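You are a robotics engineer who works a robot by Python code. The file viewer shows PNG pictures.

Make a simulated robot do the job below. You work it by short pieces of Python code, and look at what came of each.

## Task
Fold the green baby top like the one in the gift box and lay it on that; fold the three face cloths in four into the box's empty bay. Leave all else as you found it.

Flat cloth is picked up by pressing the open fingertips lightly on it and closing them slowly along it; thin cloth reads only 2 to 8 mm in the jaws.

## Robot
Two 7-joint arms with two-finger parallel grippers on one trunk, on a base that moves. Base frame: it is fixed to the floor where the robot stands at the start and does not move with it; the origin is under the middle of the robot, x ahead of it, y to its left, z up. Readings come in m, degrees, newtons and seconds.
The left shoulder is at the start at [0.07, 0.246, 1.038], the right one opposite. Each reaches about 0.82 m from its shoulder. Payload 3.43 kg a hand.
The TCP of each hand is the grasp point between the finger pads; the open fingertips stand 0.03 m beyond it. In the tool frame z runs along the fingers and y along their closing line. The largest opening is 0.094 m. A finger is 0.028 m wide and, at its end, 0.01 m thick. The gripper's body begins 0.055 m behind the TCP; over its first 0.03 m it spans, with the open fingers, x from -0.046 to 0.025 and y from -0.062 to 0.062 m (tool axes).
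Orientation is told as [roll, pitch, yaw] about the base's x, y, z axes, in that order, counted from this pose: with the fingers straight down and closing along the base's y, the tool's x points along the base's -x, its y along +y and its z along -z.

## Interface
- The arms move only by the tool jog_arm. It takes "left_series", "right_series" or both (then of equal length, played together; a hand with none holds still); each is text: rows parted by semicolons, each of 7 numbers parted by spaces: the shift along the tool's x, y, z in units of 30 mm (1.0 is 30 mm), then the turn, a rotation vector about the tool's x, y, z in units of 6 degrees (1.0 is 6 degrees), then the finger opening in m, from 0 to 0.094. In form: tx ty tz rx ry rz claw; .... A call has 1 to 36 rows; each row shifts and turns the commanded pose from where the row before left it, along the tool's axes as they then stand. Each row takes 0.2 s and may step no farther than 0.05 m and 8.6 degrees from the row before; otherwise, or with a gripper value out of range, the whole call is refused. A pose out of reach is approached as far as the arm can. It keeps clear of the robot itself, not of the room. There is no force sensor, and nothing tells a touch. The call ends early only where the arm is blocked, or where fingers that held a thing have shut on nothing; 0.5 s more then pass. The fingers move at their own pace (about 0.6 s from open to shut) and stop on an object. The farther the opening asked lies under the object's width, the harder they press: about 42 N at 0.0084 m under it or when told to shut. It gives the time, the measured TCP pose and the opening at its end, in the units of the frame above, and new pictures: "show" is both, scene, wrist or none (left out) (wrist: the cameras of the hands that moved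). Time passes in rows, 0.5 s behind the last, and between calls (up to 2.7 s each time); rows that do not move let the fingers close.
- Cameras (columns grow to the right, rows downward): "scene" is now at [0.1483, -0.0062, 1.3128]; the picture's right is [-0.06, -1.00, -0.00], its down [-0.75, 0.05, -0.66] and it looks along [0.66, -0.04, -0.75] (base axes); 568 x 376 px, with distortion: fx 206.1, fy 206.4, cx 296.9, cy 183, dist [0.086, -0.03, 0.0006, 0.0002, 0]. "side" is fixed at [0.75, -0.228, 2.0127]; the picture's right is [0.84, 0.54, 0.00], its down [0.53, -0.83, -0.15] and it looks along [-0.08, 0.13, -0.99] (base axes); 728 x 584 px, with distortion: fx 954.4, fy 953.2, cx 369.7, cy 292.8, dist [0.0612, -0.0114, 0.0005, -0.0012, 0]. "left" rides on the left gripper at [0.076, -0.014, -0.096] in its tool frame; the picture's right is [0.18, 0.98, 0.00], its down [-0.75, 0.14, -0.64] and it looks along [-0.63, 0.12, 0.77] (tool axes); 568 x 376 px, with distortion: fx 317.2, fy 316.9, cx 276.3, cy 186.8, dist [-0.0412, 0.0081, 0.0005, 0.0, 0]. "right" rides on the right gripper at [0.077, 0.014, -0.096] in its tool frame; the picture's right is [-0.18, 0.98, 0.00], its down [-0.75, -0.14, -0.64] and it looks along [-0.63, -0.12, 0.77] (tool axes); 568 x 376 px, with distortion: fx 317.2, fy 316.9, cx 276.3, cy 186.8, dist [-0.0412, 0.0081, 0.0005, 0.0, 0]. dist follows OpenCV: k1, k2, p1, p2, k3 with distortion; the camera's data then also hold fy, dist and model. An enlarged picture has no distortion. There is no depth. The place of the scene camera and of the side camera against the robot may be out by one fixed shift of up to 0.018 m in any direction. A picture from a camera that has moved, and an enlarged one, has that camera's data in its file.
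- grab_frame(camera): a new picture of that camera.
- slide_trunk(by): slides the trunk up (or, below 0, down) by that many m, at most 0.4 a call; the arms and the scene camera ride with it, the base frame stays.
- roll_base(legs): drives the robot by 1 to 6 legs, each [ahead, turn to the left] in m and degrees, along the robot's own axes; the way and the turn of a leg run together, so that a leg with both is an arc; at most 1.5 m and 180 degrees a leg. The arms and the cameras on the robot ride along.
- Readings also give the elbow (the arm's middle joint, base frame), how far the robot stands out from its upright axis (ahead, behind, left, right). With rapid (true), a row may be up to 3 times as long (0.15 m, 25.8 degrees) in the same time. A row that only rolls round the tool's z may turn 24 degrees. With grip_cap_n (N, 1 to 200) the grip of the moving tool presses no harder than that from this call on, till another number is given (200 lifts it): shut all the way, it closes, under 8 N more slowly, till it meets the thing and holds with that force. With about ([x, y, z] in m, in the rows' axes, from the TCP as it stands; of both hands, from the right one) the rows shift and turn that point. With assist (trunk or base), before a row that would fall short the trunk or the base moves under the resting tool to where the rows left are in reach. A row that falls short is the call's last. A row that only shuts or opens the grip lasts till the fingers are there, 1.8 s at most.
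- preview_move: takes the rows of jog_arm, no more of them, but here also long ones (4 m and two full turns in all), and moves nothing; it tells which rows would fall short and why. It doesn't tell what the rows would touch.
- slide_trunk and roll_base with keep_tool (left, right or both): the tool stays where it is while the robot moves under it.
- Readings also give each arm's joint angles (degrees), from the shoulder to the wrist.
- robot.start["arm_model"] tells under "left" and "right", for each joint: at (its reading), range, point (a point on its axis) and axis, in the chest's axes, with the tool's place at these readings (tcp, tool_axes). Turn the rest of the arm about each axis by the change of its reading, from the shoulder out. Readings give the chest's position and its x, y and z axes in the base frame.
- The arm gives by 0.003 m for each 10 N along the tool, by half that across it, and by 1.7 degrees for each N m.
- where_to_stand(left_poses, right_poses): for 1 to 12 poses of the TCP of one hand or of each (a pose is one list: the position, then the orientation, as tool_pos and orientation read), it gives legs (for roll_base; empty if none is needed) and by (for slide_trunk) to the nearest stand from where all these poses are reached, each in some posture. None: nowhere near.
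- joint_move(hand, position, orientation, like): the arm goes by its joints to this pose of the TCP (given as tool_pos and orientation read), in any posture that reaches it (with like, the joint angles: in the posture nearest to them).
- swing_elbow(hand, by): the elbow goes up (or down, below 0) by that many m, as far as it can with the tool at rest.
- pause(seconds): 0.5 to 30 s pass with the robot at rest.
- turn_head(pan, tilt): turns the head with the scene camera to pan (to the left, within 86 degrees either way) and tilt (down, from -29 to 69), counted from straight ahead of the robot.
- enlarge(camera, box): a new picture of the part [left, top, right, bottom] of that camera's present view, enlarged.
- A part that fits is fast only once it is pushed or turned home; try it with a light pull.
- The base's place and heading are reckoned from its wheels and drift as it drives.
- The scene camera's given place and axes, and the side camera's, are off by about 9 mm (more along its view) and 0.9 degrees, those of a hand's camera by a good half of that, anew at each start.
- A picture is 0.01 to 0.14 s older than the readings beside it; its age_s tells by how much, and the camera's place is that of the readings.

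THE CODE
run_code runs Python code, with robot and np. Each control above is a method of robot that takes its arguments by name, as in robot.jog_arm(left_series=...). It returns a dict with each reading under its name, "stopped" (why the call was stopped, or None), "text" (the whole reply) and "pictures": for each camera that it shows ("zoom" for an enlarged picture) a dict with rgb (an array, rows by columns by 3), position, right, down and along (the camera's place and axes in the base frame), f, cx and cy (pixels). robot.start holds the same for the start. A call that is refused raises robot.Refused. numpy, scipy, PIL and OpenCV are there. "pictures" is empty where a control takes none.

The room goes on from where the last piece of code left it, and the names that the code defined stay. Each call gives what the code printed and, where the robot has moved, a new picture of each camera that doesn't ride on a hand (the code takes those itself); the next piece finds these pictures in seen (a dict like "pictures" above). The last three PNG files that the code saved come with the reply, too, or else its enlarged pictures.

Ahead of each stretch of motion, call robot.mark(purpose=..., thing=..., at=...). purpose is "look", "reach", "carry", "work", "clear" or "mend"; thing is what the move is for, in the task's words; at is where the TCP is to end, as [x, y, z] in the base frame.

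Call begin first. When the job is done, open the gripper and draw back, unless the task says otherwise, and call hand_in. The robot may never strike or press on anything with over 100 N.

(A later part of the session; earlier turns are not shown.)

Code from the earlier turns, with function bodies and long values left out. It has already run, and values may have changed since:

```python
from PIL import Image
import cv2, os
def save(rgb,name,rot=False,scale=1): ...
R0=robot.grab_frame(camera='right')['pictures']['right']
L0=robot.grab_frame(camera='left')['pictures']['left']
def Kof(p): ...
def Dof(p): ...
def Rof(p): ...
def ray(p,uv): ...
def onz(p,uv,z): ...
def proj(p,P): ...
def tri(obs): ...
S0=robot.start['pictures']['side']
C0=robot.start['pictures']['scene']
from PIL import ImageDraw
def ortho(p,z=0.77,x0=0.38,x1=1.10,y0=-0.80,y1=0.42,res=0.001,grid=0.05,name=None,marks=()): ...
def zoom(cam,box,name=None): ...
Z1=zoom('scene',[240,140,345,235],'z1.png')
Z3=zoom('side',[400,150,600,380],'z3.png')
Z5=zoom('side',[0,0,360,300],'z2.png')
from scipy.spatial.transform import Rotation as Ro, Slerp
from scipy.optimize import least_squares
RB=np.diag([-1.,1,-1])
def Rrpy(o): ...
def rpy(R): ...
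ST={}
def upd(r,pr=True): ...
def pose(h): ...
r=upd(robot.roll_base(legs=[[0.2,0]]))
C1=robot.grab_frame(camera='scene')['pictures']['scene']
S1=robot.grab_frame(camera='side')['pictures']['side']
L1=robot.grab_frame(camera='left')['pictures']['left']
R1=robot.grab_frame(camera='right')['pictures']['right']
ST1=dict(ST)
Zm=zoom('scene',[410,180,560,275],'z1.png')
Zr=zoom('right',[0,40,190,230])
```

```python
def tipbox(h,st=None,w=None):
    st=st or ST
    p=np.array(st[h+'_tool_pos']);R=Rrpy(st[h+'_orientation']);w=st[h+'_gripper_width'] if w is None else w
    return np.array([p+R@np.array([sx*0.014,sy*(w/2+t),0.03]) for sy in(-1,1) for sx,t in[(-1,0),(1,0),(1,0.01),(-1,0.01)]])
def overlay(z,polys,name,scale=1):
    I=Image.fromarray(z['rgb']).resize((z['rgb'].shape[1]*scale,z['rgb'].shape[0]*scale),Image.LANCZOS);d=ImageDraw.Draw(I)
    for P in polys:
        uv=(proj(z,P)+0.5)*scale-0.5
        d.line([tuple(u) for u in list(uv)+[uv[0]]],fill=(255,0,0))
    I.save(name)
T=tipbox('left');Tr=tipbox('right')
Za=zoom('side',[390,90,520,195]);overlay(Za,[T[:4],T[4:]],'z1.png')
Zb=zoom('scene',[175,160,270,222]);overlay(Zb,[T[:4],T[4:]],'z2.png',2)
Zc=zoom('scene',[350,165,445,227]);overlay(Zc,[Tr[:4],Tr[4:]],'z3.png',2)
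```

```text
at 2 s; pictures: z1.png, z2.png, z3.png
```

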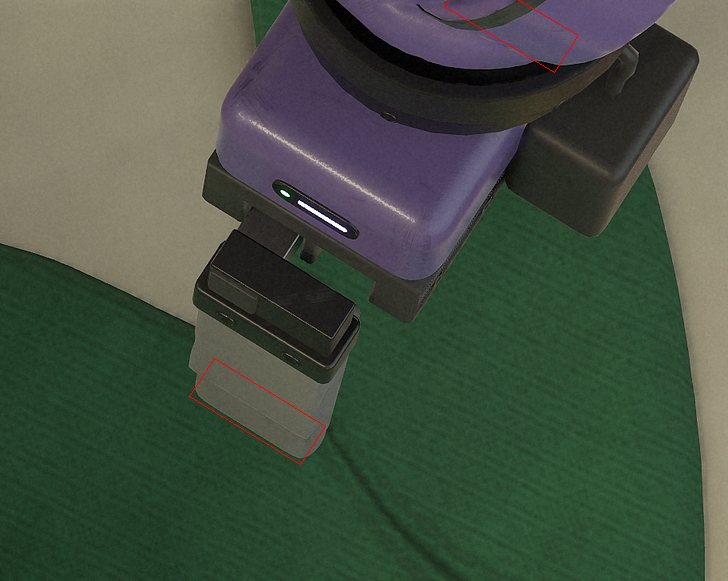

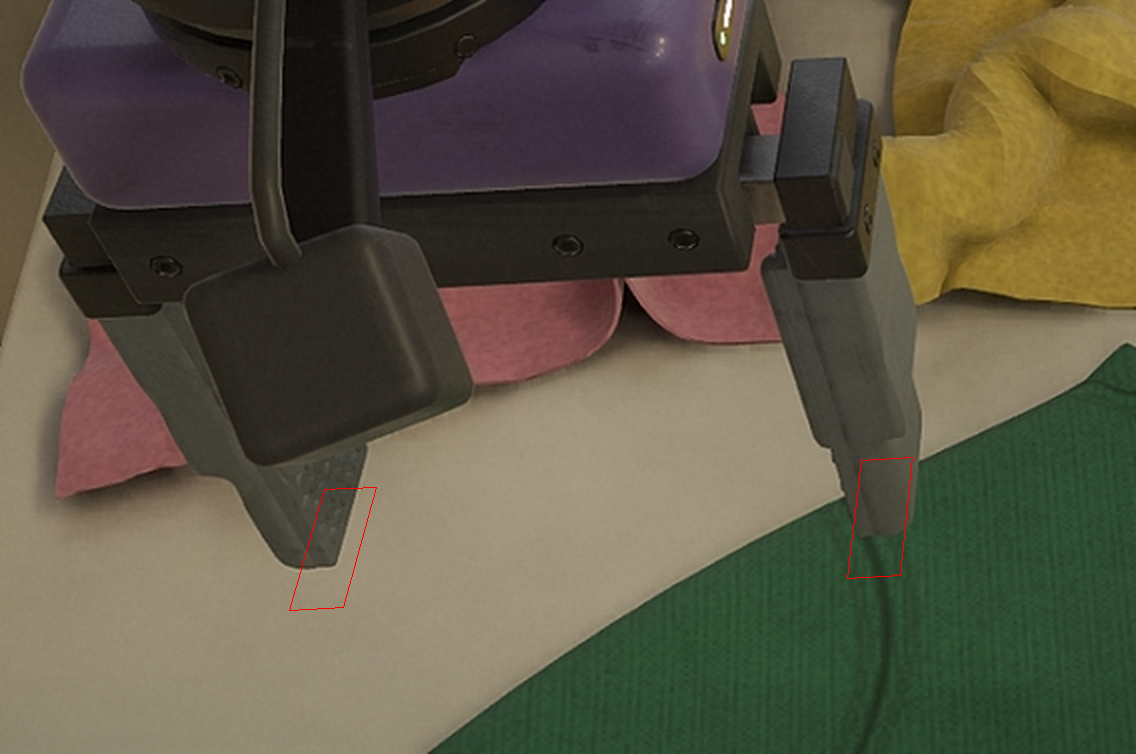

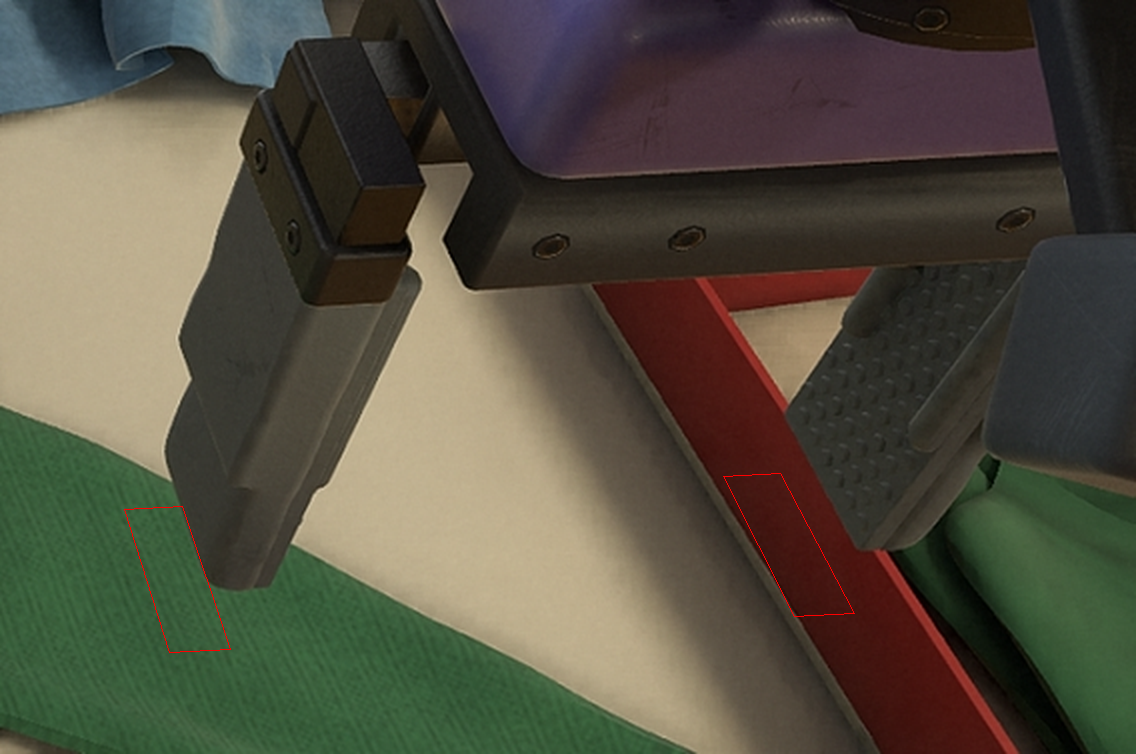

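```python
def green(p):
    a=p['rgb'].astype(np.float32);g=(a[...,1]-a[...,0])/(a.sum(2)+20)
    return np.clip(g*800+60,0,255).astype(np.float32)
def sub(p,uv,w=4):
    c=np.array([[uv]],np.float32);cv2.cornerSubPix(green(p),c,(w,w),(-1,-1),(3,40,0.01));return tuple(c[0,0].astype(float))
V={'S':('side',S0,0),'C0':('scene',C0,0),'C1':('scene',C1,1),'L0':('left',L0,0),'L1':('left',L1,1),'R0':('right',R0,0),'R1':('right',R1,1),
   'Za':('side',Za,0),'Zb':('scene',Zb,1),'Zc':('scene',Zc,1),'Z1':('scene',Z1,0),'Z3':('side',Z3,0),'Z5':('side',Z5,0),'Zm':('scene',Zm,1)}
h2=lambda a,b:((a+.5)/2-.5,(b+.5)/2-.5)
F={'hemL':{'Z5':(604,208),'Z1':(131,351),'C1':(246,312.5),'L0':h2(466,100)},
'hemR':{'Z5':(438,516),'Z1':(455,304),'C1':(353,292.5),'R0':h2(697,228)},
'pitL':{'Z3':(217,19),'L0':h2(499,424),'L1':h2(565,75),'C1':(239,235.5)},
'pitR':{'S':(346,343),'Z1':(417,124),'R0':h2(705,456),'R1':h2(694,208),'C1':(335.5,220.5)},
'cuffLin':{'S':(426,4),'C0':(184.5,217.5),'L0':h2(859,285),'C1':(156,295)},
'cuffRin':{'S':(201,426),'R0':h2(421,401),'R1':h2(288,99),'Zm':(28,273)},
'cuffRout':{'S':(218,458),'R0':h2(404,441),'R1':h2(275,177),'Zm':(42,221)},
'neckL':{'Z3':(408,309),'L1':h2(366,361),'Zb':h2(1128,343),'Z1':(198,39)},
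'shL':{'Z3':(405,149),'L1':h2(505,312),'Z1':(124,74)},
'yelR':{'S':(468,379),'L1':h2(83,346)},
'pinkR':{'Z3':(508,186),'L1':h2(515,392)},
'blueL':{'S':(463,395),'R1':h2(741,420),'L1':h2(46,354)},
}
flat=['hemL','hemR','pitL','pitR','cuffLin','cuffRin','cuffRout','neckL','shL']
TL=tipbox('left',ST1);TR=tipbox('right',ST1)
# index: 0:(-x,-y inner) 1:(+x,-y inner) 4:(-x,+y inner) 5:(+x,+y inner)
KN=[('Zb',TL[5],h2(335,566)),('Zb',TL[4],h2(367,446)),('Zb',TL[1],h2(860,535)),
('Zc',TR[5],h2(268,587)),('Zc',TR[1],h2(861,548)),('Zc',TR[0],h2(786,414)),
('L1',TL[1],h2(356,205)),('L1',TL[0],h2(357,318)),('L1',TL[5],h2(777,277)),('L1',TL[4],h2(736,365)),
('R1',TR[1],h2(316,267)),('R1',TR[0],h2(358,355)),('R1',TR[5],h2(733,192)),('R1',TR[4],h2(734,298)),
('Za',(TL[2]+TL[3])/2,(249,428))]
CAMS=['side','scene','left','right']
def corr(p,e,shift=np.zeros(3)):
    q=dict(p);R=Rof(p);R2=Ro.from_rotvec(e[3:]).as_matrix()@R
    q['position']=np.array(p['position'])+R.T@e[:3]+shift;q['right'],q['down'],q['along']=R2
    return q
names=list(F)
X0=np.array([tri([(V[v][1],uv) for v,uv in F[n].items()])[0] for n in names])
def res(x):
    E=x[:24].reshape(4,6);sh=np.r_[x[24:26],0];zt=x[26];X=x[27:].reshape(-1,3);r=[]
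    cam={v:corr(p,E[CAMS.index(c)],sh*(1-s)*(c!='side')) for v,(c,p,s) in V.items()}
    def er(v,P,uv,sig):
        d=np.linalg.norm(P-cam[v]['position']);return (proj(cam[v],P)[0]-uv)/max(0.6,sig*cam[v]['f']/d)
    for n,P in zip(names,X):
        for v,uv in F[n].items(): r+=list(er(v,P,uv,0.001))
        if n in flat: r.append((P[2]-zt)/0.001)
    for v,P,uv in KN: r+=list(er(v,P,uv,0.001))
    for i,(a,b) in enumerate([(0.009,0.012),(0.012,0.012),(0.004,0.007),(0.004,0.007)]): r+=list(E[i,:3]/a)+list(E[i,3:]/b)
    r+=list(x[24:26]/0.002)
    return np.array(r)
sol=least_squares(res,np.r_[np.zeros(26),0.772,X0.ravel()],loss='soft_l1',x_scale=0.01)
E=sol.x[:24].reshape(4,6);print(E,sol.x[24:27],np.sqrt(np.mean(sol.fun**2)))
cov=np.linalg.inv(sol.jac.T@sol.jac);print('sd zt',np.sqrt(cov[26,26]))
PT=dict(zip(names,sol.x[27:].reshape(-1,3)))
for n in PT: print(n,PT[n])
ERR=dict(zip(CAMS,E))
def cam(c): return corr(robot.grab_frame(camera=c)['pictures'][c],ERR[c])
def zoom(c,box,name=None):
    z=corr(robot.enlarge(camera=c,box=[int(b) for b in box])['pictures']['zoom'],ERR[c])
    if name: save(z['rgb'],name)
    return z
```

```text
[[-0.001  -0.0171  0.0155  0.0143 -0.0016  0.0005]
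 [ 0.0015  0.0138  0.0113 -0.0071  0.0087 -0.0077]
 [-0.003  -0.0022  0.0002  0.0001 -0.0032 -0.0033]
 [ 0.0046 -0.0006  0.0008  0.0038 -0.0095 -0.0094]] [ 0.0013 -0.0011  0.7695] 0.7120955843907458
sd zt 0.0019717135234459814
hemL [0.4479 0.1011 0.7695]
hemR [ 0.4711 -0.1376  0.7692]
pitL [0.63   0.1387 0.7695]
pitR [ 0.6576 -0.1383  0.7696]
cuffLin [0.4993 0.3051 0.7697]
cuffRin [ 0.5631 -0.3251  0.7702]
cuffRout [ 0.5988 -0.3496  0.7696]
neckL [0.795  0.0603 0.7693]
shL [0.7491 0.1311 0.769 ]
yelR [ 0.8136 -0.0933  0.7697]
pinkR [0.8051 0.1446 0.7664]
blueL [ 0.82   -0.1136  0.7728]
at 2 s; pictures: none, as the robot has not moved
```

```python
from scipy.interpolate import PchipInterpolator, CubicHermiteSpline
TH=5.6;ZT=0.765
O=np.array([0.4595,-0.0183]);c_,s_=np.cos(np.radians(TH)),np.sin(np.radians(TH))
U=np.array([c_,s_]);Vv=np.array([-s_,c_])
def W(u,v,h=0.): return np.r_[O+u*U+v*Vv,ZT+h]
def uv_(P): P=np.asarray(P);return np.array([(P[:2]-O)@U,(P[:2]-O)@Vv,P[2]-ZT])
def key2pose(k):  # key: u v h roll pitch yaw grip ; fingertip centre in the table frame
    R=Rrpy([k[3],k[4],k[5]+TH]);return W(*k[:3])-0.03*R[:,2],R
def pose2key(p,R,g,near=0):
    o=rpy(R);y=o[2]-TH;y+=360*round((near-y)/360);return np.r_[uv_(p+0.03*R[:,2]),o[0],o[1],y,g]
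CMD={h:pose2key(*pose(h),0.094) for h in('left','right')}
def meas(h): return pose2key(*pose(h),ST[h+'_gripper_width'],CMD[h][5])
def dense(h,keys,n):
    # keys: [(row index, key)], smooth, at rest at both ends
    ts=[0]+[k[0] for k in keys];Y=np.array([CMD[h]]+[k[1] for k in keys],float)
    d=PchipInterpolator(ts,Y).derivative()(ts);d[0]*=0.3;d[-1]*=0.15
    f=CubicHermiteSpline(ts,Y,d);t=np.minimum(np.arange(1,n+1),ts[-1]);D=f(t)
    D[:,6]=np.interp(t,ts,Y[:,6]);return D
def rows_(h,D,start=None):
    p,R=key2pose(CMD[h]) if start is None else start;out=[];mx=[0,0]
    for k in D:
        p2,R2=key2pose(k);t=R.T@(p2-p);rv=Ro.from_matrix(R.T@R2).as_rotvec(degrees=True)
        mx=[max(mx[0],np.linalg.norm(t)),max(mx[1],np.linalg.norm(rv))]
        out.append(' '.join('%.4f'%a for a in np.r_[t/0.03,rv/6])+' %.4f'%np.clip(k[6],0,0.094));p,R=p2,R2
    return out,mx
def go(left=None,right=None,preview=False,**kw):
    K={h:k for h,k in(('left',left),('right',right)) if k};n=max(k[-1][0] for k in K.values())
    D={h:dense(h,k,n) for h,k in K.items()};a={}
    for h in K:
        rs,mx=rows_(h,D[h]);a[h+'_series']='; '.join(rs)
        if preview or mx[0]>0.05 or mx[1]>8.6: print(h,'max step',np.round(mx,3))
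    if preview:
        r=robot.preview_move(**a);print(r['text']);return r
    r=upd(robot.jog_arm(**a,**kw),False)
    print('t',r['time'],'stopped',r['stopped'])
    for h in K:
        CMD[h]=D[h][-1].copy();m=meas(h)
        print(' ',h,'at',np.round(m,4),'err',np.round(m[:6]-CMD[h][:6],4),'q',r[h+'_joint angles'],'el',r[h+'_elbow'])
    if r['stopped'] or 'short' in r['text']: print(r['text'])
    return r
def mark(purpose,thing,k): robot.mark(purpose=purpose,thing=thing,at=[round(float(a),3) for a in key2pose(k)[0]])
def tmap(p,h=0.004,u0=-0.06,u1=0.62,v0=-0.66,v1=0.40,res=0.001,grid=0.05,name=None,marks=()):
    us=np.arange(u1,u0,-res);vs=np.arange(v1,v0,-res);A,B=np.meshgrid(us,vs,indexing='ij')
    P=O+A.reshape(-1,1)*U+B.reshape(-1,1)*Vv
    uv=proj(p,np.c_[P,np.full(len(P),ZT+h)]).astype(np.float32)
    im=cv2.remap(p['rgb'],uv[:,0].reshape(A.shape),uv[:,1].reshape(A.shape),cv2.INTER_CUBIC)
    if name:
        im2=(255*(im/255.)**0.75).astype(np.uint8)
        I=Image.fromarray(im2);d=ImageDraw.Draw(I,'RGBA')
        for x in np.arange(np.ceil(u0/grid)*grid,u1,grid):
            r=(u1-x)/res;d.line([(0,r),(I.width,r)],fill=(255,255,255,55));d.text((2,r-11),'%.2f'%x,fill=(255,0,255,255))
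        for y in np.arange(np.ceil(v0/grid)*grid,v1,grid):
            c=(v1-y)/res;d.line([(c,0),(c,I.height)],fill=(255,255,255,55));d.text((c+2,2),'%.2f'%y,fill=(255,0,255,255))
        for m in marks:
            r=(u1-m[0])/res;c=(v1-m[1])/res;d.ellipse([c-3,r-3,c+3,r+3],outline=(255,0,0,255))
        I.save(name)
    return im
tmap(corr(S0,ERR['side']),name='o1.png')
for n in PT: print(n,uv_(PT[n]))
print(CMD)
go(left=[(9,[0.287,-0.137,0.06,0,-4,0,0.04]),(12,[0.287,-0.137,0.012,0,-4,0,0.04])],right=[(9,[0.018,-0.112,0.06,0,0,0,0.036]),(12,[0.018,-0.112,0.012,0,0,0,0.036])],preview=True);
```

```text
hemL [0.0001 0.1199 0.0045]
hemR [-0.0001 -0.1199  0.0042]
pitL [0.185  0.1396 0.0045]
pitR [ 0.1855 -0.1387  0.0046]
cuffLin [0.0712 0.3179 0.0047]
cuffRin [ 0.0732 -0.3155  0.0052]
cuffRout [ 0.1063 -0.3433  0.0046]
neckL [0.3416 0.0455 0.0043]
shL [0.3028 0.1205 0.004 ]
yelR [ 0.3451 -0.1092  0.0047]
pinkR [0.3599 0.1284 0.0014]
blueL [ 0.3495 -0.13    0.0078]
{'left': array([ 0.1961,  0.1382,  0.1509, -0.3   ,  0.1   , -5.5   ,  0.094 ]), 'right': array([ 0.0934, -0.199 ,  0.1925, -0.1   ,  0.    , -5.5   ,  0.094 ])}
left max step [0.045 1.045]
right max step [0.024 0.836]
right hand would fall short: row 8 (row 8: joint 4 at its end (1 is at the shoulder); short by 0.009 m and 0.0 degrees; the last pose is in reach with the trunk moved by 0.05 m; with assist the robot looks for a place from which the rows are in reach)
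at 2 s; pictures: scene, side, o1.png
```

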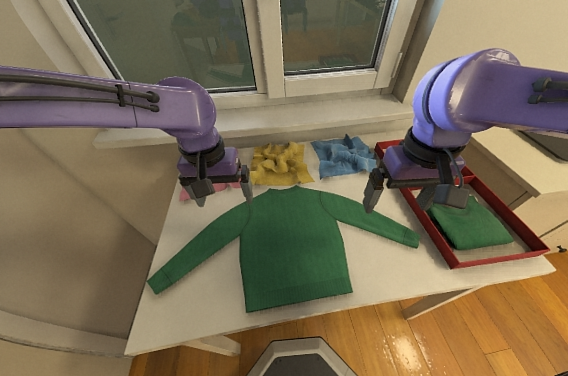

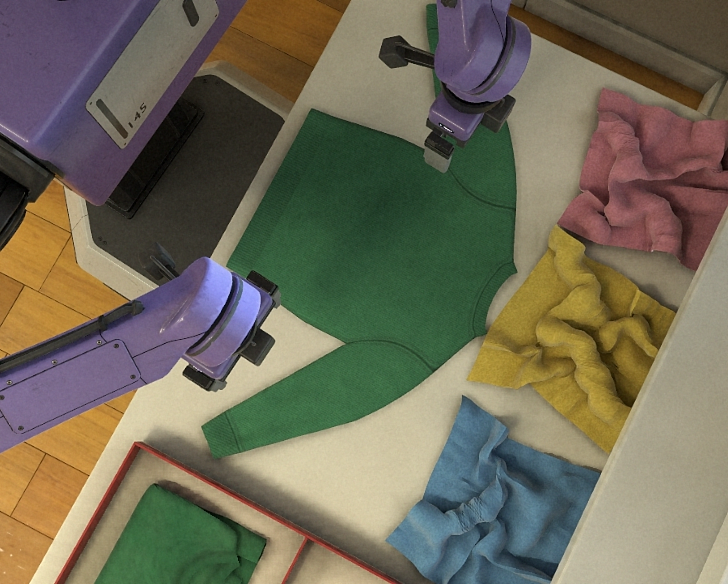

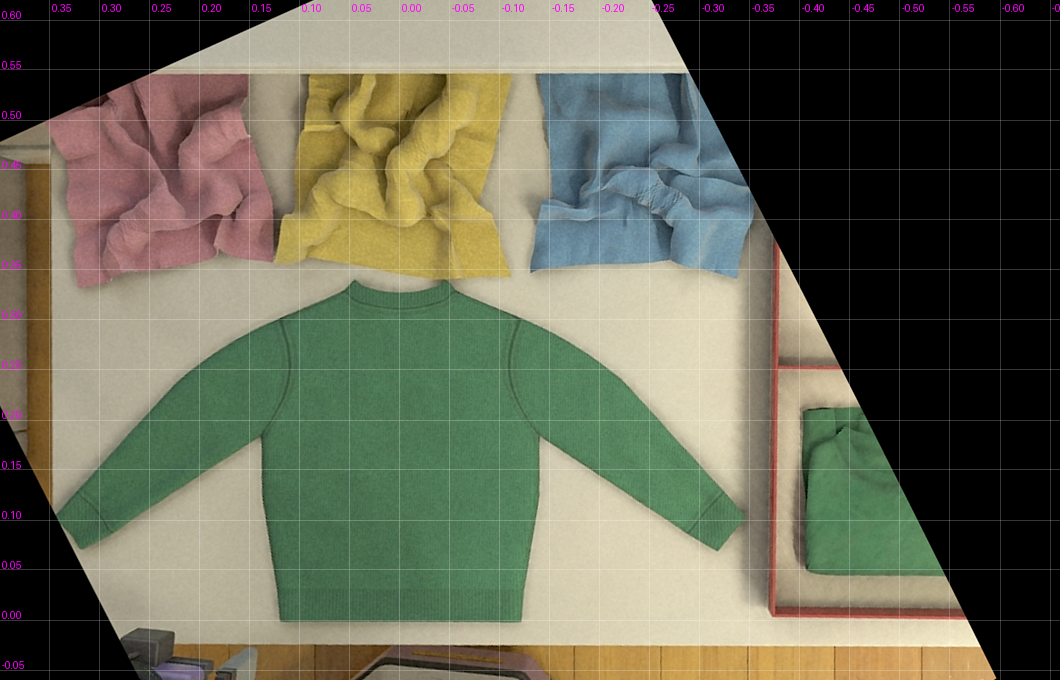

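```python
AM=robot.start['arm_model']
def fk(h,q,chest=None):
    m=AM[h];R=np.eye(3);t=np.zeros(3);pts=[]
    for i in range(7):
        a=np.array(m['axis'][i]);a/=np.linalg.norm(a);p=np.array(m['point'][i]);pts.append(R@p+t)
        Ri=Ro.from_rotvec(a*np.radians(q[i]-m['at'][i])).as_matrix();t=t+R@(p-Ri@p);R=R@Ri
    cp,cR=chest or chest_()
    return cp+cR@(R@np.array(m['tcp'])+t),cR@R@np.array(m['tool_axes']).T,np.array(pts)@cR.T+cp
def chest_(dx=0,dz=0,dyaw=0):
    cR=np.array(ST['chest axes']).T
    return np.array(ST['chest position'])+cR[:,0]*dx+[0,0,dz],Ro.from_euler('z',dyaw,degrees=True).as_matrix()@cR
def ik(h,k,q0=None,chest=None):
    p,R=key2pose(k);q0=np.array(ST[h+'_joint angles'] if q0 is None else q0,float);lo,hi=np.array(AM[h]['range']).T
    def f(q):
        a,b,_=fk(h,q,chest);return np.r_[(a-p)*1000,Ro.from_matrix(b@R.T).as_rotvec()*300,(q-q0)*0.01]
    s=least_squares(f,np.clip(q0,lo+1.1,hi-1.1),bounds=(lo+1,hi-1));return s.x,np.linalg.norm(s.fun[:6])
print(fk('left',ST['left_joint angles'])[0],ST['left_tool_pos'])
for dz in(0,0.05,0.09):
    print('dz',dz)
    for h,k in[('left',[0.287,-0.137,0,0,0,0,0]),('left',[0.287,-0.137,0,0,-6,0,0]),('right',[0.287,0.137,0,0,-6,0,0]),('right',[0.018,-0.112,0,0,0,0,0]),('right',[0.018,-0.112,0.04,0,0,0,0]),('right',[0.018,-0.04,0.09,-20,0,0,0]),('right',[0.018,-0.045,0.02,-45,0,0,0]),('left',[0.018,0.112,0,0,0,0,0]),('left',[0.018,0.045,0.02,45,0,0,0]),('right',[0.1,-0.25,0.0,0,0,50,0]),('right',[0.02,-0.03,0.02,0,0,0,0])]:
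        q,e=ik(h,k,chest=chest_(0,dz));print(' ',h,k[:6],np.round(q),round(e,1))
print([uv_(onz(corr(S1,ERR['side']),uv,z)) for uv in[(100,205),(245,5)] for z in(0.8,0.9)])
```

```text
[0.6413 0.1386 0.9464] [0.6412, 0.1385, 0.9459]
dz 0
  left [0.287, -0.137, 0, 0, 0, 0] [ 95. -22.  60.  33. -33. -92.  84.] 0.0
  left [0.287, -0.137, 0, 0, -6, 0] [104. -22.  48.  46. -28. -78.  83.] 0.0
  right [0.287, 0.137, 0, 0, -6, 0] [103. -20.  57.  51. -38. -80.  80.] 0.0
  right [0.018, -0.112, 0, 0, 0, 0] [126.  39.  47. 143. -68. -68. 106.] 4.0
  right [0.018, -0.112, 0.04, 0, 0, 0] [166.   0.  29. 143.  -7. -31.  44.] 8.3
  right [0.018, -0.04, 0.09, -20, 0, 0] [139.   8.  64. 127. -28. -87. 114.] 0.0
  right [0.018, -0.045, 0.02, -45, 0, 0] [ 130.  -20.   56.  111.  -21. -100.  124.] 0.0
  left [0.018, 0.112, 0, 0, 0, 0] [141.  15.  42. 143. -60. -43. 113.] 5.1
  left [0.018, 0.045, 0.02, 45, 0, 0] [ 126.  -22.   56.  102.  -12. -105.  132.] 0.0
  right [0.1, -0.25, 0.0, 0, 0, 50] [123.  69.  45. 131. -65. -86.  27.] 0.0
  right [0.02, -0.03, 0.02, 0, 0, 0] [122.  23.  61. 136. -59. -69. 115.] 0.0
dz 0.05
  left [0.287, -0.137, 0, 0, 0, 0] [ 79. -22.  87.  28. -66. -98.  86.] 0.8
  left [0.287, -0.137, 0, 0, -6, 0] [ 95. -22.  51.  41. -38. -77.  84.] 0.0
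  right [0.287, 0.137, 0, 0, -6, 0] [ 96. -22.  54.  47. -42. -75.  78.] 0.0
  right [0.018, -0.112, 0, 0, 0, 0] [109.  42.  50. 141. -82. -73. 112.] 0.0
  right [0.018, -0.112, 0.04, 0, 0, 0] [120.  41.  50. 143. -71. -72. 108.] 2.1
  right [0.018, -0.04, 0.09, -20, 0, 0] [131.   5.  61. 127. -38. -83. 118.] 0.0
  right [0.018, -0.045, 0.02, -45, 0, 0] [119. -22.  51. 107. -29. -99. 128.] 0.0
  left [0.018, 0.112, 0, 0, 0, 0] [129.  14.  39. 141. -79. -44. 127.] 0.0
  left [0.018, 0.045, 0.02, 45, 0, 0] [ 113.  -22.   53.   98.  -21. -106.  137.] 0.0
  right [0.1, -0.25, 0.0, 0, 0, 50] [116.  65.  42. 128. -75. -77.  25.] 0.0
  right [0.02, -0.03, 0.02, 0, 0, 0] [111.  22.  58. 134. -72. -70. 120.] 0.0
dz 0.09
  left [0.287, -0.137, 0, 0, 0, 0] [ 74. -22.  90.  26. -74. -94.  83.] 6.8
  left [0.287, -0.137, 0, 0, -6, 0] [ 85. -22.  59.  35. -51. -79.  84.] 0.0
  right [0.287, 0.137, 0, 0, -6, 0] [ 87. -22.  58.  42. -52. -76.  78.] 0.0
  right [0.018, -0.112, 0, 0, 0, 0] [101.  40.  49. 137. -90. -72. 113.] 0.0
  right [0.018, -0.112, 0.04, 0, 0, 0] [109.  42.  50. 141. -82. -73. 112.] 0.0
  right [0.018, -0.04, 0.09, -20, 0, 0] [124.   2.  58. 126. -46. -81. 122.] 0.0
  right [0.018, -0.045, 0.02, -45, 0, 0] [ 109.  -22.   48.  103.  -35. -100.  132.] 0.0
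  left [0.018, 0.112, 0, 0, 0, 0] [114.  19.  41. 137. -90. -54. 134.] 0.0
  left [0.018, 0.045, 0.02, 45, 0, 0] [ 103.  -22.   51.   94.  -27. -107.  140.] 0.0
  right [0.1, -0.25, 0.0, 0, 0, 50] [111.  62.  41. 125. -81. -70.  25.] 0.0
  right [0.02, -0.03, 0.02, 0, 0, 0] [103.  21.  56. 131. -80. -71. 123.] 0.0
[array([-0.1739, -0.1266,  0.035 ]), array([-0.1378, -0.1344,  0.135 ]), array([-0.1362,  0.1957,  0.035 ]), array([-0.1032,  0.161 ,  0.135 ])]
at 2 s; pictures: none, as the robot has not moved
```

```python
kl=[0.286,-0.138,0.014,0,-7,0,0.04];kr=[0.018,-0.113,0.014,0,0,0,0.032]
mark('reach','green baby top',kl)
r=upd(robot.slide_trunk(by=0.06))
for h in CMD: CMD[h]=meas(h)
A=dict(left=[(10,[0.28,-0.12,0.075,0,-7,0,0.04]),(14,kl)],right=[(10,[0.026,-0.118,0.05,0,2,0,0.032]),(14,kr)])
r=go(**A,preview=True)
```

```text
t 3.2 stopped None
  left [0.6404, 0.1383, 1.006] [-0.3, 0.0, 0.1] w 0.094 q [152.1, 25.9, 36.6, 112.7, -19.8, -75.0, 68.8] el [0.418, 0.356, 1.323]
  right [0.5711, -0.2073, 1.0475] [-0.1, 0.0, 0.1] w 0.094 q [150.1, 57.4, 52.7, 127.0, -24.2, -104.9, 91.2] el [0.373, -0.479, 1.241]
  base [0.2017, -0.0034, -0.1] chest [0.2007, -0.0009, 1.0975]
left max step [0.039 1.233]
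right max step [0.029 0.804]
every row is in reach
at 3 s; pictures: scene, side
```

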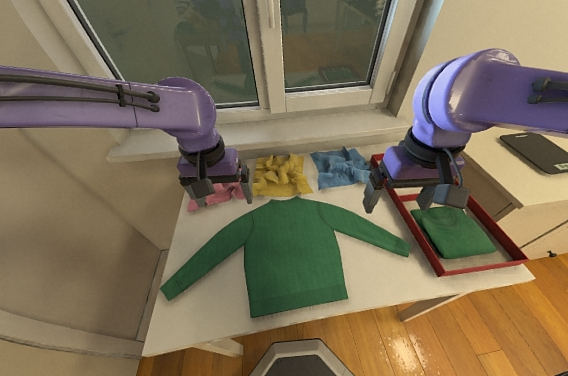

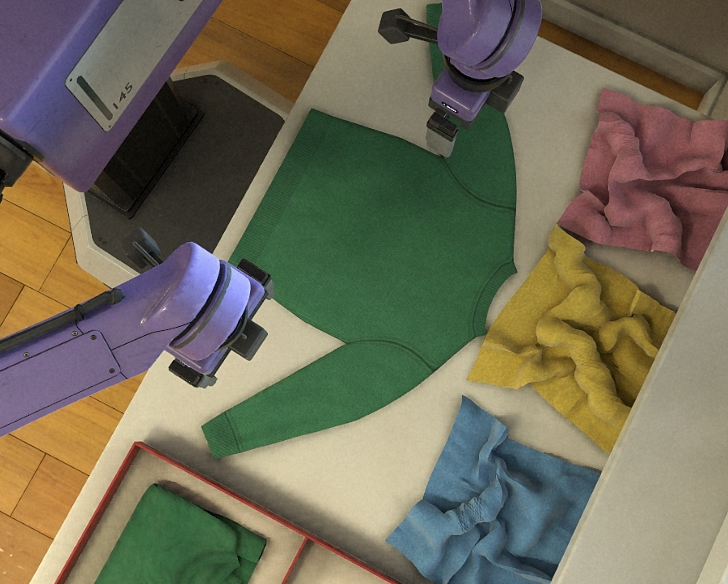

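```python
kl[0]=0.282
mark('reach','green baby top',kl)
r=go(left=[(10,[0.277,-0.12,0.075,0,-7,0,0.04]),(14,kl)],right=[(10,[0.026,-0.118,0.05,0,2,0,0.032]),(14,kr)])
def hands(name='h.png',box=(130,20,430,260),hs=('left','right')):
    global HC
    HC={h:zoom(h,box) for h in hs}
    save(np.hstack([HC[h]['rgb'][::-1,::-1] for h in hs]),name)
hands()
```

```text
t 6.6 stopped None
  left at [ 0.2814 -0.138   0.0145 -0.2    -6.9     0.1     0.04  ] err [-0.0006  0.      0.0005 -0.2     0.1     0.1   ] q [96.9, -20.6, 52.2, 45.6, -40.5, -76.0, 86.7] el [0.534, 0.121, 1.109]
  right at [ 0.0183 -0.113   0.0142 -0.      0.1    -0.      0.032 ] err [ 0.0003 -0.      0.0002 -0.      0.1    -0.    ] q [116.8, 37.7, 45.2, 141.2, -79.7, -66.5, 110.0] el [0.496, -0.408, 1.186]
at 7 s; pictures: scene, side, h.png
```

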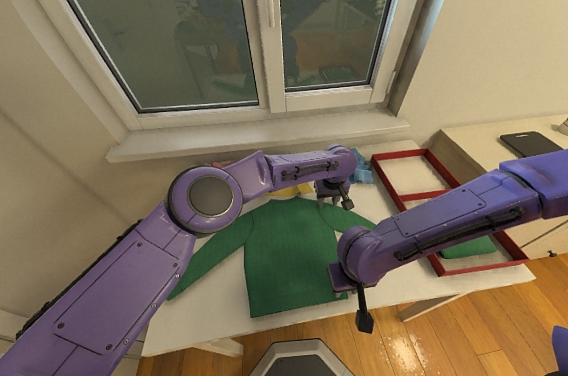

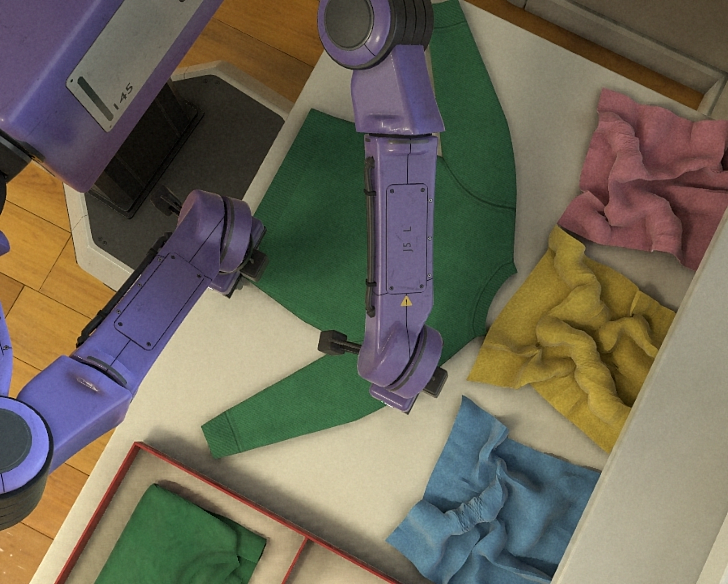

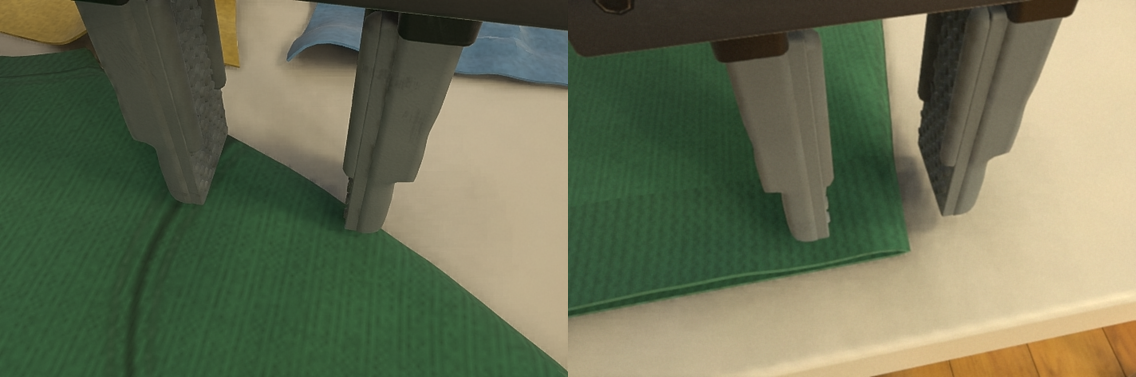

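```python
def hp(h,x,y):  # pixel in the side-by-side, turned picture -> zoom pixel
    H,Wd=HC[h]['rgb'].shape[:2];x=x%Wd;return (Wd-1-x,H-1-y)
print(uv_(tri([(HC['right'],hp('right',909,251)),(corr(Z1,ERR['scene']),(455,304)),(corr(Z5,ERR['side']),(438,516))])[0]), uv_(onz(HC['right'],hp('right',909,251),0.7695)))
def K(h,**kw):
    k=CMD[h].copy()
    for n,v in kw.items():
        d=n.startswith('d');i=['u','v','h','r','p','y','g'].index(n[1:] if d else n);k[i]=k[i]+v if d else v
    return k
mark('reach','green baby top',K('right',h=0.0))
r=go(left=[(3,K('left',h=0.003))],right=[(3,K('right',h=0.001))])
hands()
```

```text
[ 0.0005 -0.12    0.0018] [ 0.0003 -0.1193  0.0045]
Traceback (most recent call last):
  File "code16", line 9, in <module>
    mark('reach','green baby top',K('right',h=0.0))
                                  ~^^^^^^^^^^^^^^^
TypeError: K() got multiple values for argument 'h'
at 7 s; pictures: none, as the robot has not moved
```

```python
def K(hand,**kw):
    k=CMD[hand].copy()
    for n,v in kw.items():
        d=n.startswith('d');i=['u','v','h','r','p','y','g'].index(n[1:] if d else n);k[i]=k[i]+v if d else v
    return k
mark('reach','green baby top',K('right',h=-0.001))
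r=go(left=[(4,K('left',h=0.001))],right=[(4,K('right',h=-0.001))])
hands()
```

```text
t 7.8 stopped None
  left at [ 0.2816 -0.1378  0.0081 -0.1    -7.2     0.2     0.04  ] err [-0.0004  0.0002  0.0071 -0.1    -0.2     0.2   ] q [95.5, -21.3, 51.4, 43.9, -40.6, -75.6, 86.0] el [0.533, 0.118, 1.103]
  right at [ 0.0181 -0.1126  0.0067  0.4    -0.2    -0.      0.0315] err [ 0.0001  0.0004  0.0077  0.4    -0.2    -0.    ] q [115.4, 37.4, 44.4, 140.5, -82.1, -65.2, 110.1] el [0.498, -0.407, 1.182]
at 8 s; pictures: scene, side, h.png
```

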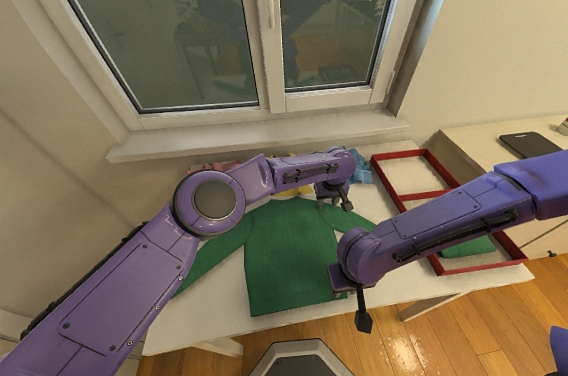

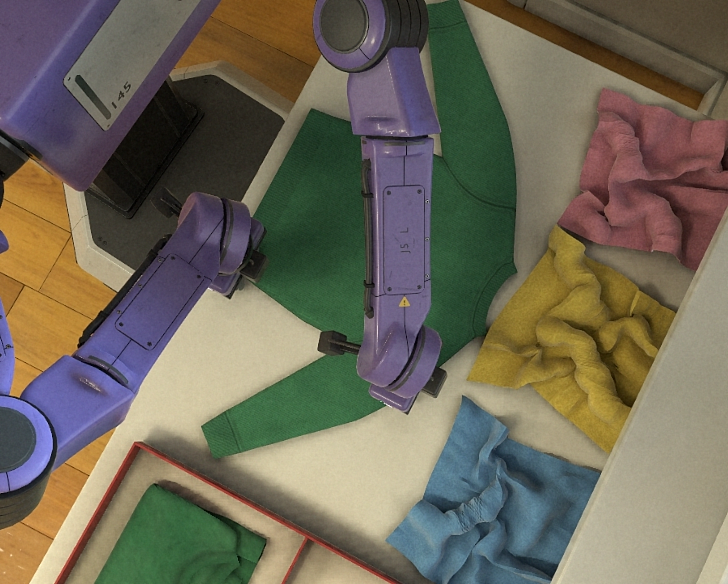

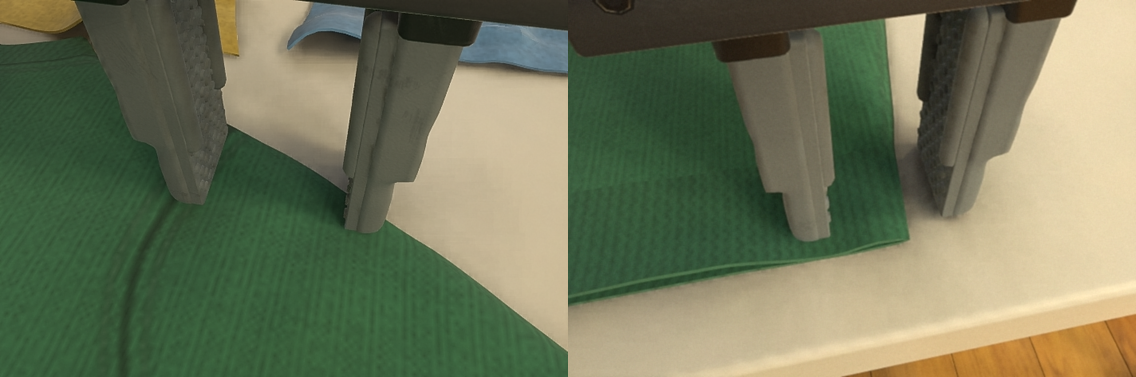

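```python
mark('reach','green baby top',K('right',h=0.004))
r=go(left=[(1,K('left',dh=0.004))],right=[(1,K('right',dh=0.0045))])
```

```text
t 8.4 stopped None
  left at [ 0.2816 -0.1378  0.0082 -0.1    -7.      0.1     0.04  ] err [-0.0004  0.0002  0.0032 -0.1     0.      0.1   ] q [95.9, -21.2, 51.4, 44.4, -40.4, -75.6, 86.1] el [0.533, 0.119, 1.104]
  right at [ 0.0182 -0.1126  0.0069  0.4     0.      0.      0.0317] err [0.0002 0.0004 0.0034 0.4    0.     0.    ] q [115.7, 37.3, 44.5, 140.6, -81.6, -65.3, 110.1] el [0.498, -0.406, 1.182]
at 8 s; pictures: scene, side
```

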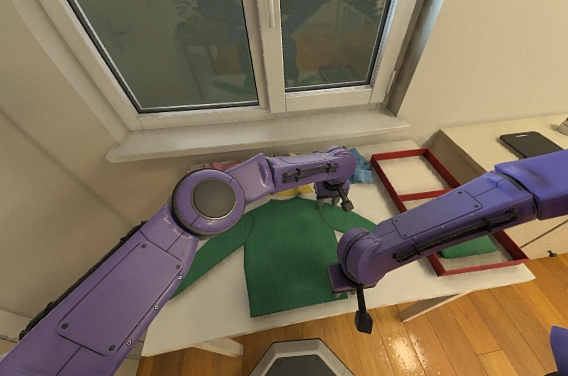

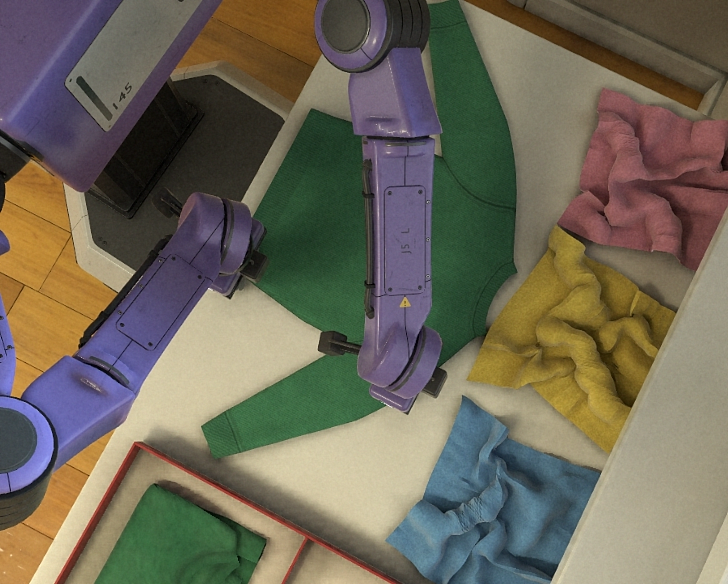

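```python
H0=0.0068
mark('reach','green baby top',K('right',dv=0.011))
r=go(left=[(7,K('left',dv=0.013,dh=0.001,g=0.012)),(9,K('left',dv=0.014,dh=0.001,g=0))],right=[(7,K('right',dv=0.009,dh=0.001,g=0.012)),(9,K('right',dv=0.011,dh=0.001,g=0))])
hands()
```

```text
t 10.9 stopped None
  left at [ 0.281  -0.1246  0.0085 -0.2    -6.7     0.1     0.0026] err [-0.001  -0.0006  0.0025 -0.2     0.3     0.1   ] q [98.2, -18.1, 51.0, 50.1, -40.9, -73.3, 86.6] el [0.539, 0.133, 1.116]
  right at [ 0.0181 -0.1026  0.0073 -0.1    -0.     -0.1     0.0025] err [ 0.0001 -0.0006  0.0028 -0.1    -0.     -0.1   ] q [115.3, 34.1, 45.8, 139.8, -80.7, -65.2, 112.2] el [0.506, -0.392, 1.185]
at 11 s; pictures: scene, side, h.png
```

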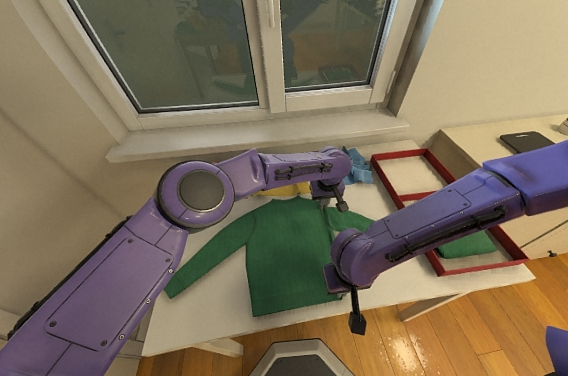

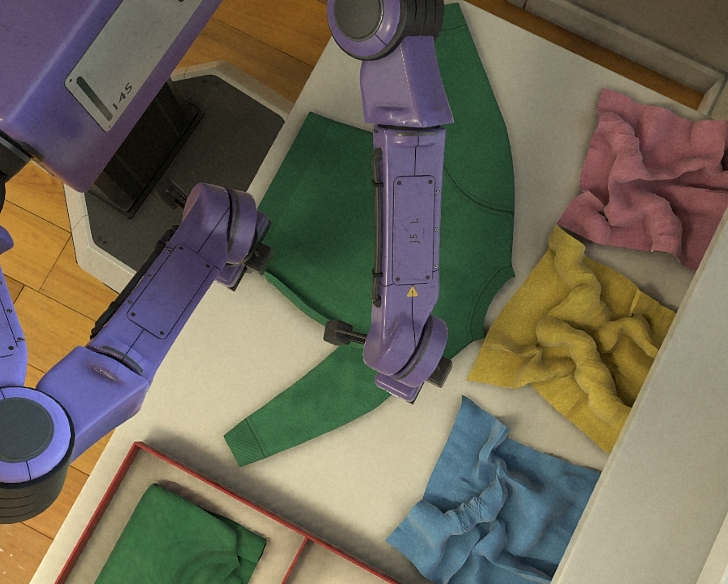

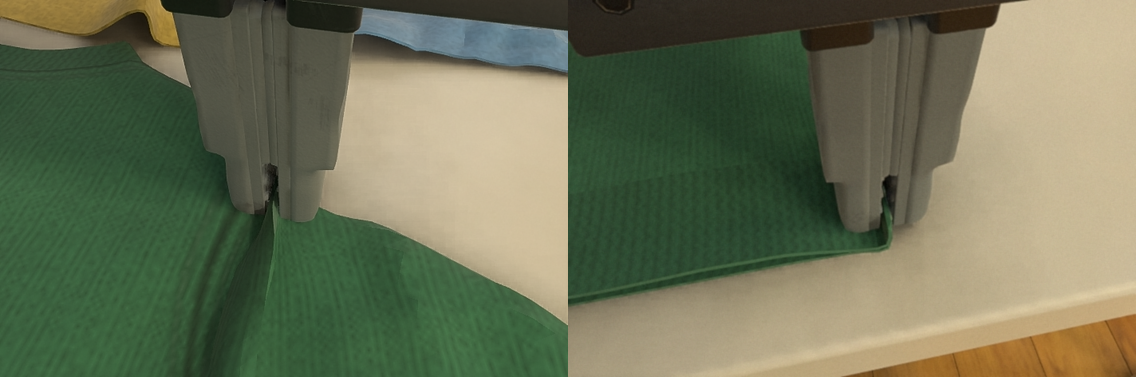

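```python
kl=[0.284,-0.048,0.072,-18,-5,0,0];kr=[0.018,-0.046,0.058,-25,0,0,0]
mark('work','green baby top',kl)
r=go(left=[(3,[0.282,-0.108,0.036,-4,-6,0,0]),(9,kl)],right=[(3,[0.018,-0.091,0.03,-6,0,0,0]),(9,kr)])
def hands(name='h.png',box=(60,0,500,290),hs=('left','right')):
    global HC
    HC={h:zoom(h,box) for h in hs}
    save(np.hstack([HC[h]['rgb'][::-1,::-1] for h in hs]),name)
hands()
Zx=zoom('scene',[235,185,405,325],'z.png')
```

```text
t 13.3 stopped None
  left at [  0.2833  -0.0472   0.0724 -17.9     -4.7      0.1      0.0025] err [-0.0007  0.0008  0.0004  0.1     0.3     0.1   ] q [109.4, 12.3, 56.4, 84.2, -47.5, -54.3, 77.7] el [0.548, 0.283, 1.178]
  right at [  0.0179  -0.0455   0.0585 -24.9     -0.1     -0.1      0.0023] err [-0.0001  0.0005  0.0005  0.1    -0.1    -0.1   ] q [122.7, -0.5, 58.1, 123.2, -43.6, -86.0, 124.6] el [0.522, -0.22, 1.241]
at 13 s; pictures: scene, side, h.png, z.png
```

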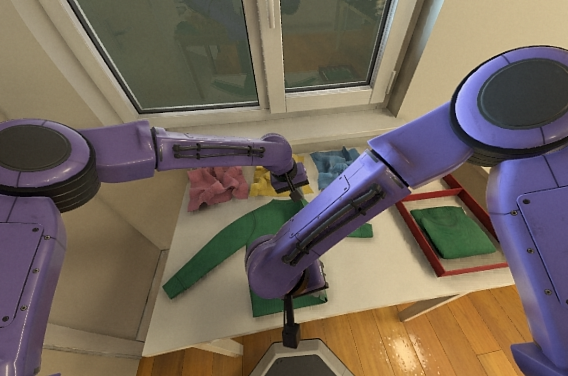

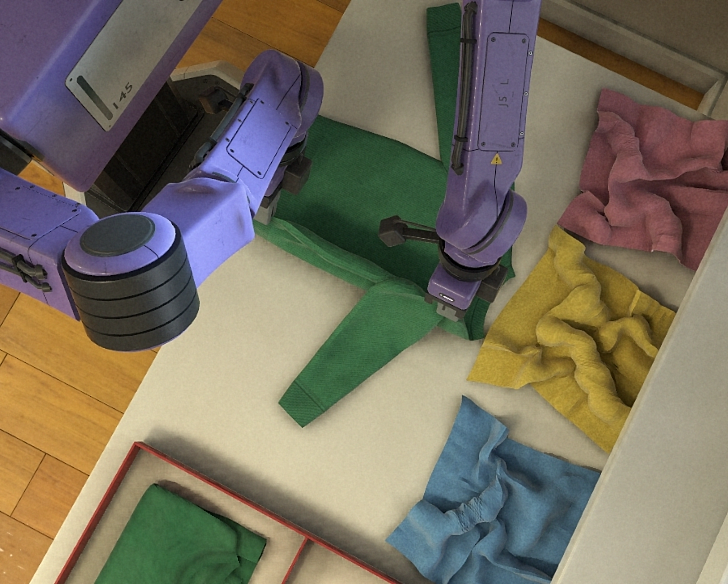

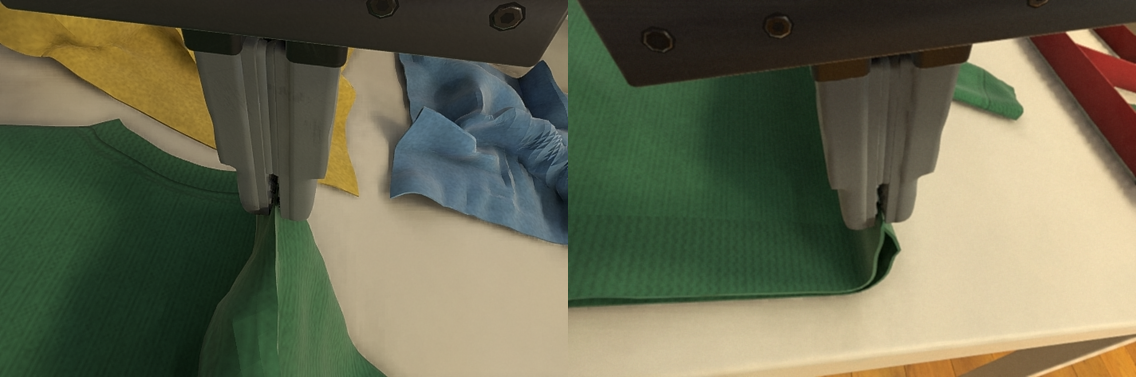

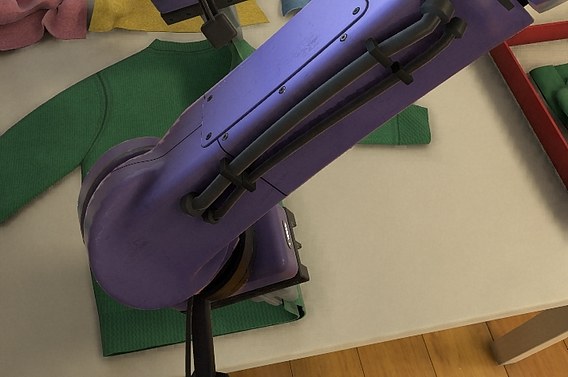

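```python
Zs=zoom('side',[220,140,520,440],'z.png')
tmap(cam('side'),h=0.01,u0=-0.05,u1=0.40,v0=-0.35,v1=0.25,res=0.0006,name='o1.png');
```

```text
at 13 s; pictures: z.png, o1.png
```

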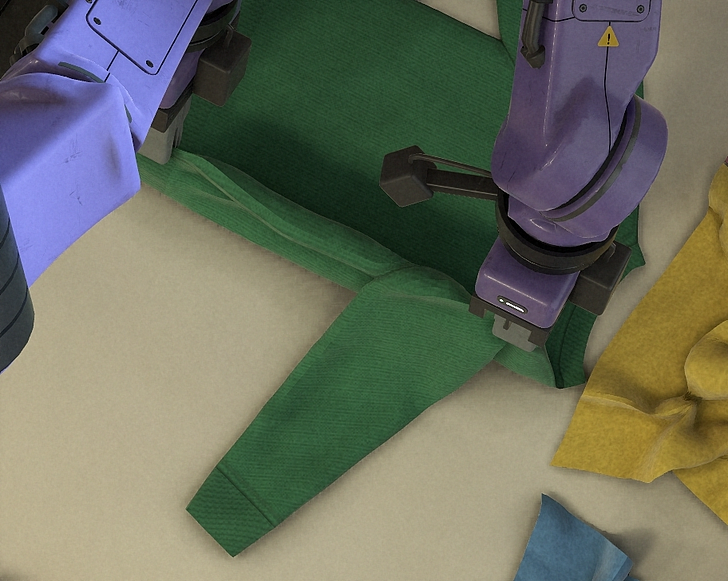

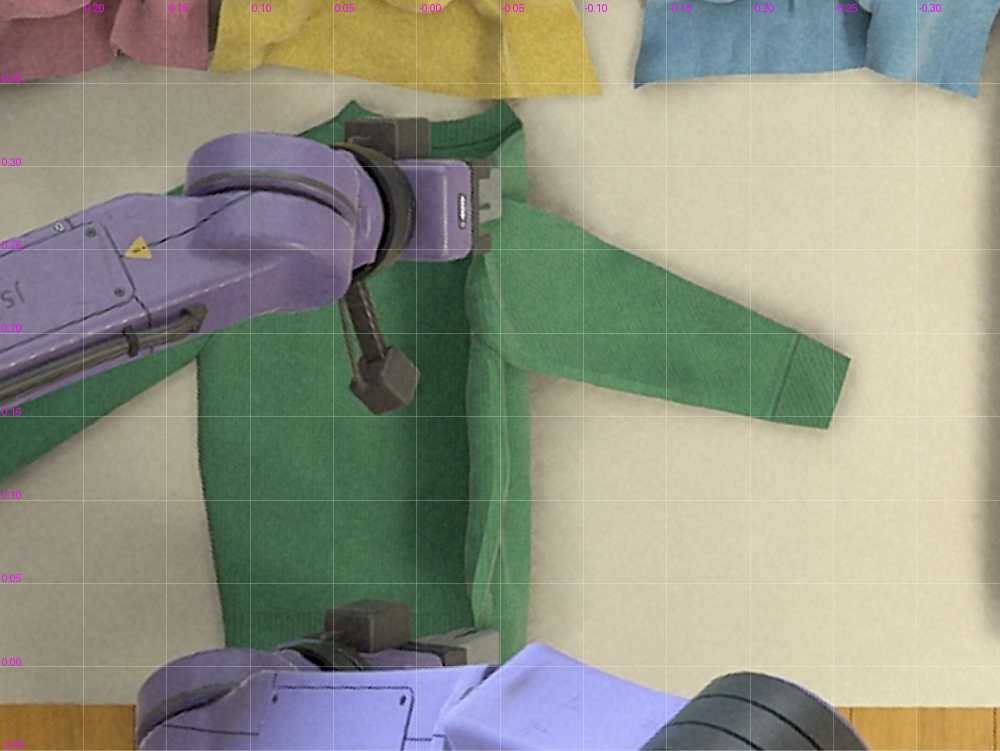

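```python
kl=[0.285,-0.040,0.028,-35,-3,0,0];kr=[0.018,-0.044,0.025,-45,0,0,0]
mark('work','green baby top',kl)
A=dict(left=[(3,[0.285,-0.036,0.055,-27,-4,0,0]),(7,kl)],right=[(3,[0.018,-0.038,0.044,-36,0,0,0]),(7,kr)])
r=go(**A)
hands()
Zs=zoom('side',[220,140,520,440],'z.png')
def topmap(name='o1.png',h=0.012,u0=-0.05,u1=0.40,v0=-0.3,v1=0.3,res=0.0006,c='side',**kw):
    P=np.array([W(u,v,h) for u in(u0,u1) for v in(v0,v1)]);p=cam(c);uv=proj(p,P);Hh,Ww=p['rgb'].shape[:2]
    b=[max(0,uv[:,0].min()),max(0,uv[:,1].min()),min(Ww,uv[:,0].max()),min(Hh,uv[:,1].max())]
    z=zoom(c,b);tmap(z,h=h,u0=u0,u1=u1,v0=v0,v1=v1,res=res,name=name,**kw);return z
topmap();
```

```text
t 15.3 stopped None
  left at [  0.2854  -0.0387   0.0282 -35.1     -2.8      0.       0.0023] err [ 0.0004  0.0013  0.0002 -0.1     0.2     0.    ] q [95.8, 24.7, 61.9, 86.8, -50.5, -38.9, 58.9] el [0.545, 0.342, 1.112]
  right at [  0.018   -0.043    0.0253 -45.      -0.1     -0.2      0.0023] err [ 0.      0.001   0.0003 -0.     -0.1    -0.2   ] q [112.6, -18.3, 53.1, 106.4, -31.5, -105.7, 134.3] el [0.524, -0.134, 1.184]
at 16 s; pictures: scene, side, h.png, z.png, o1.png
```

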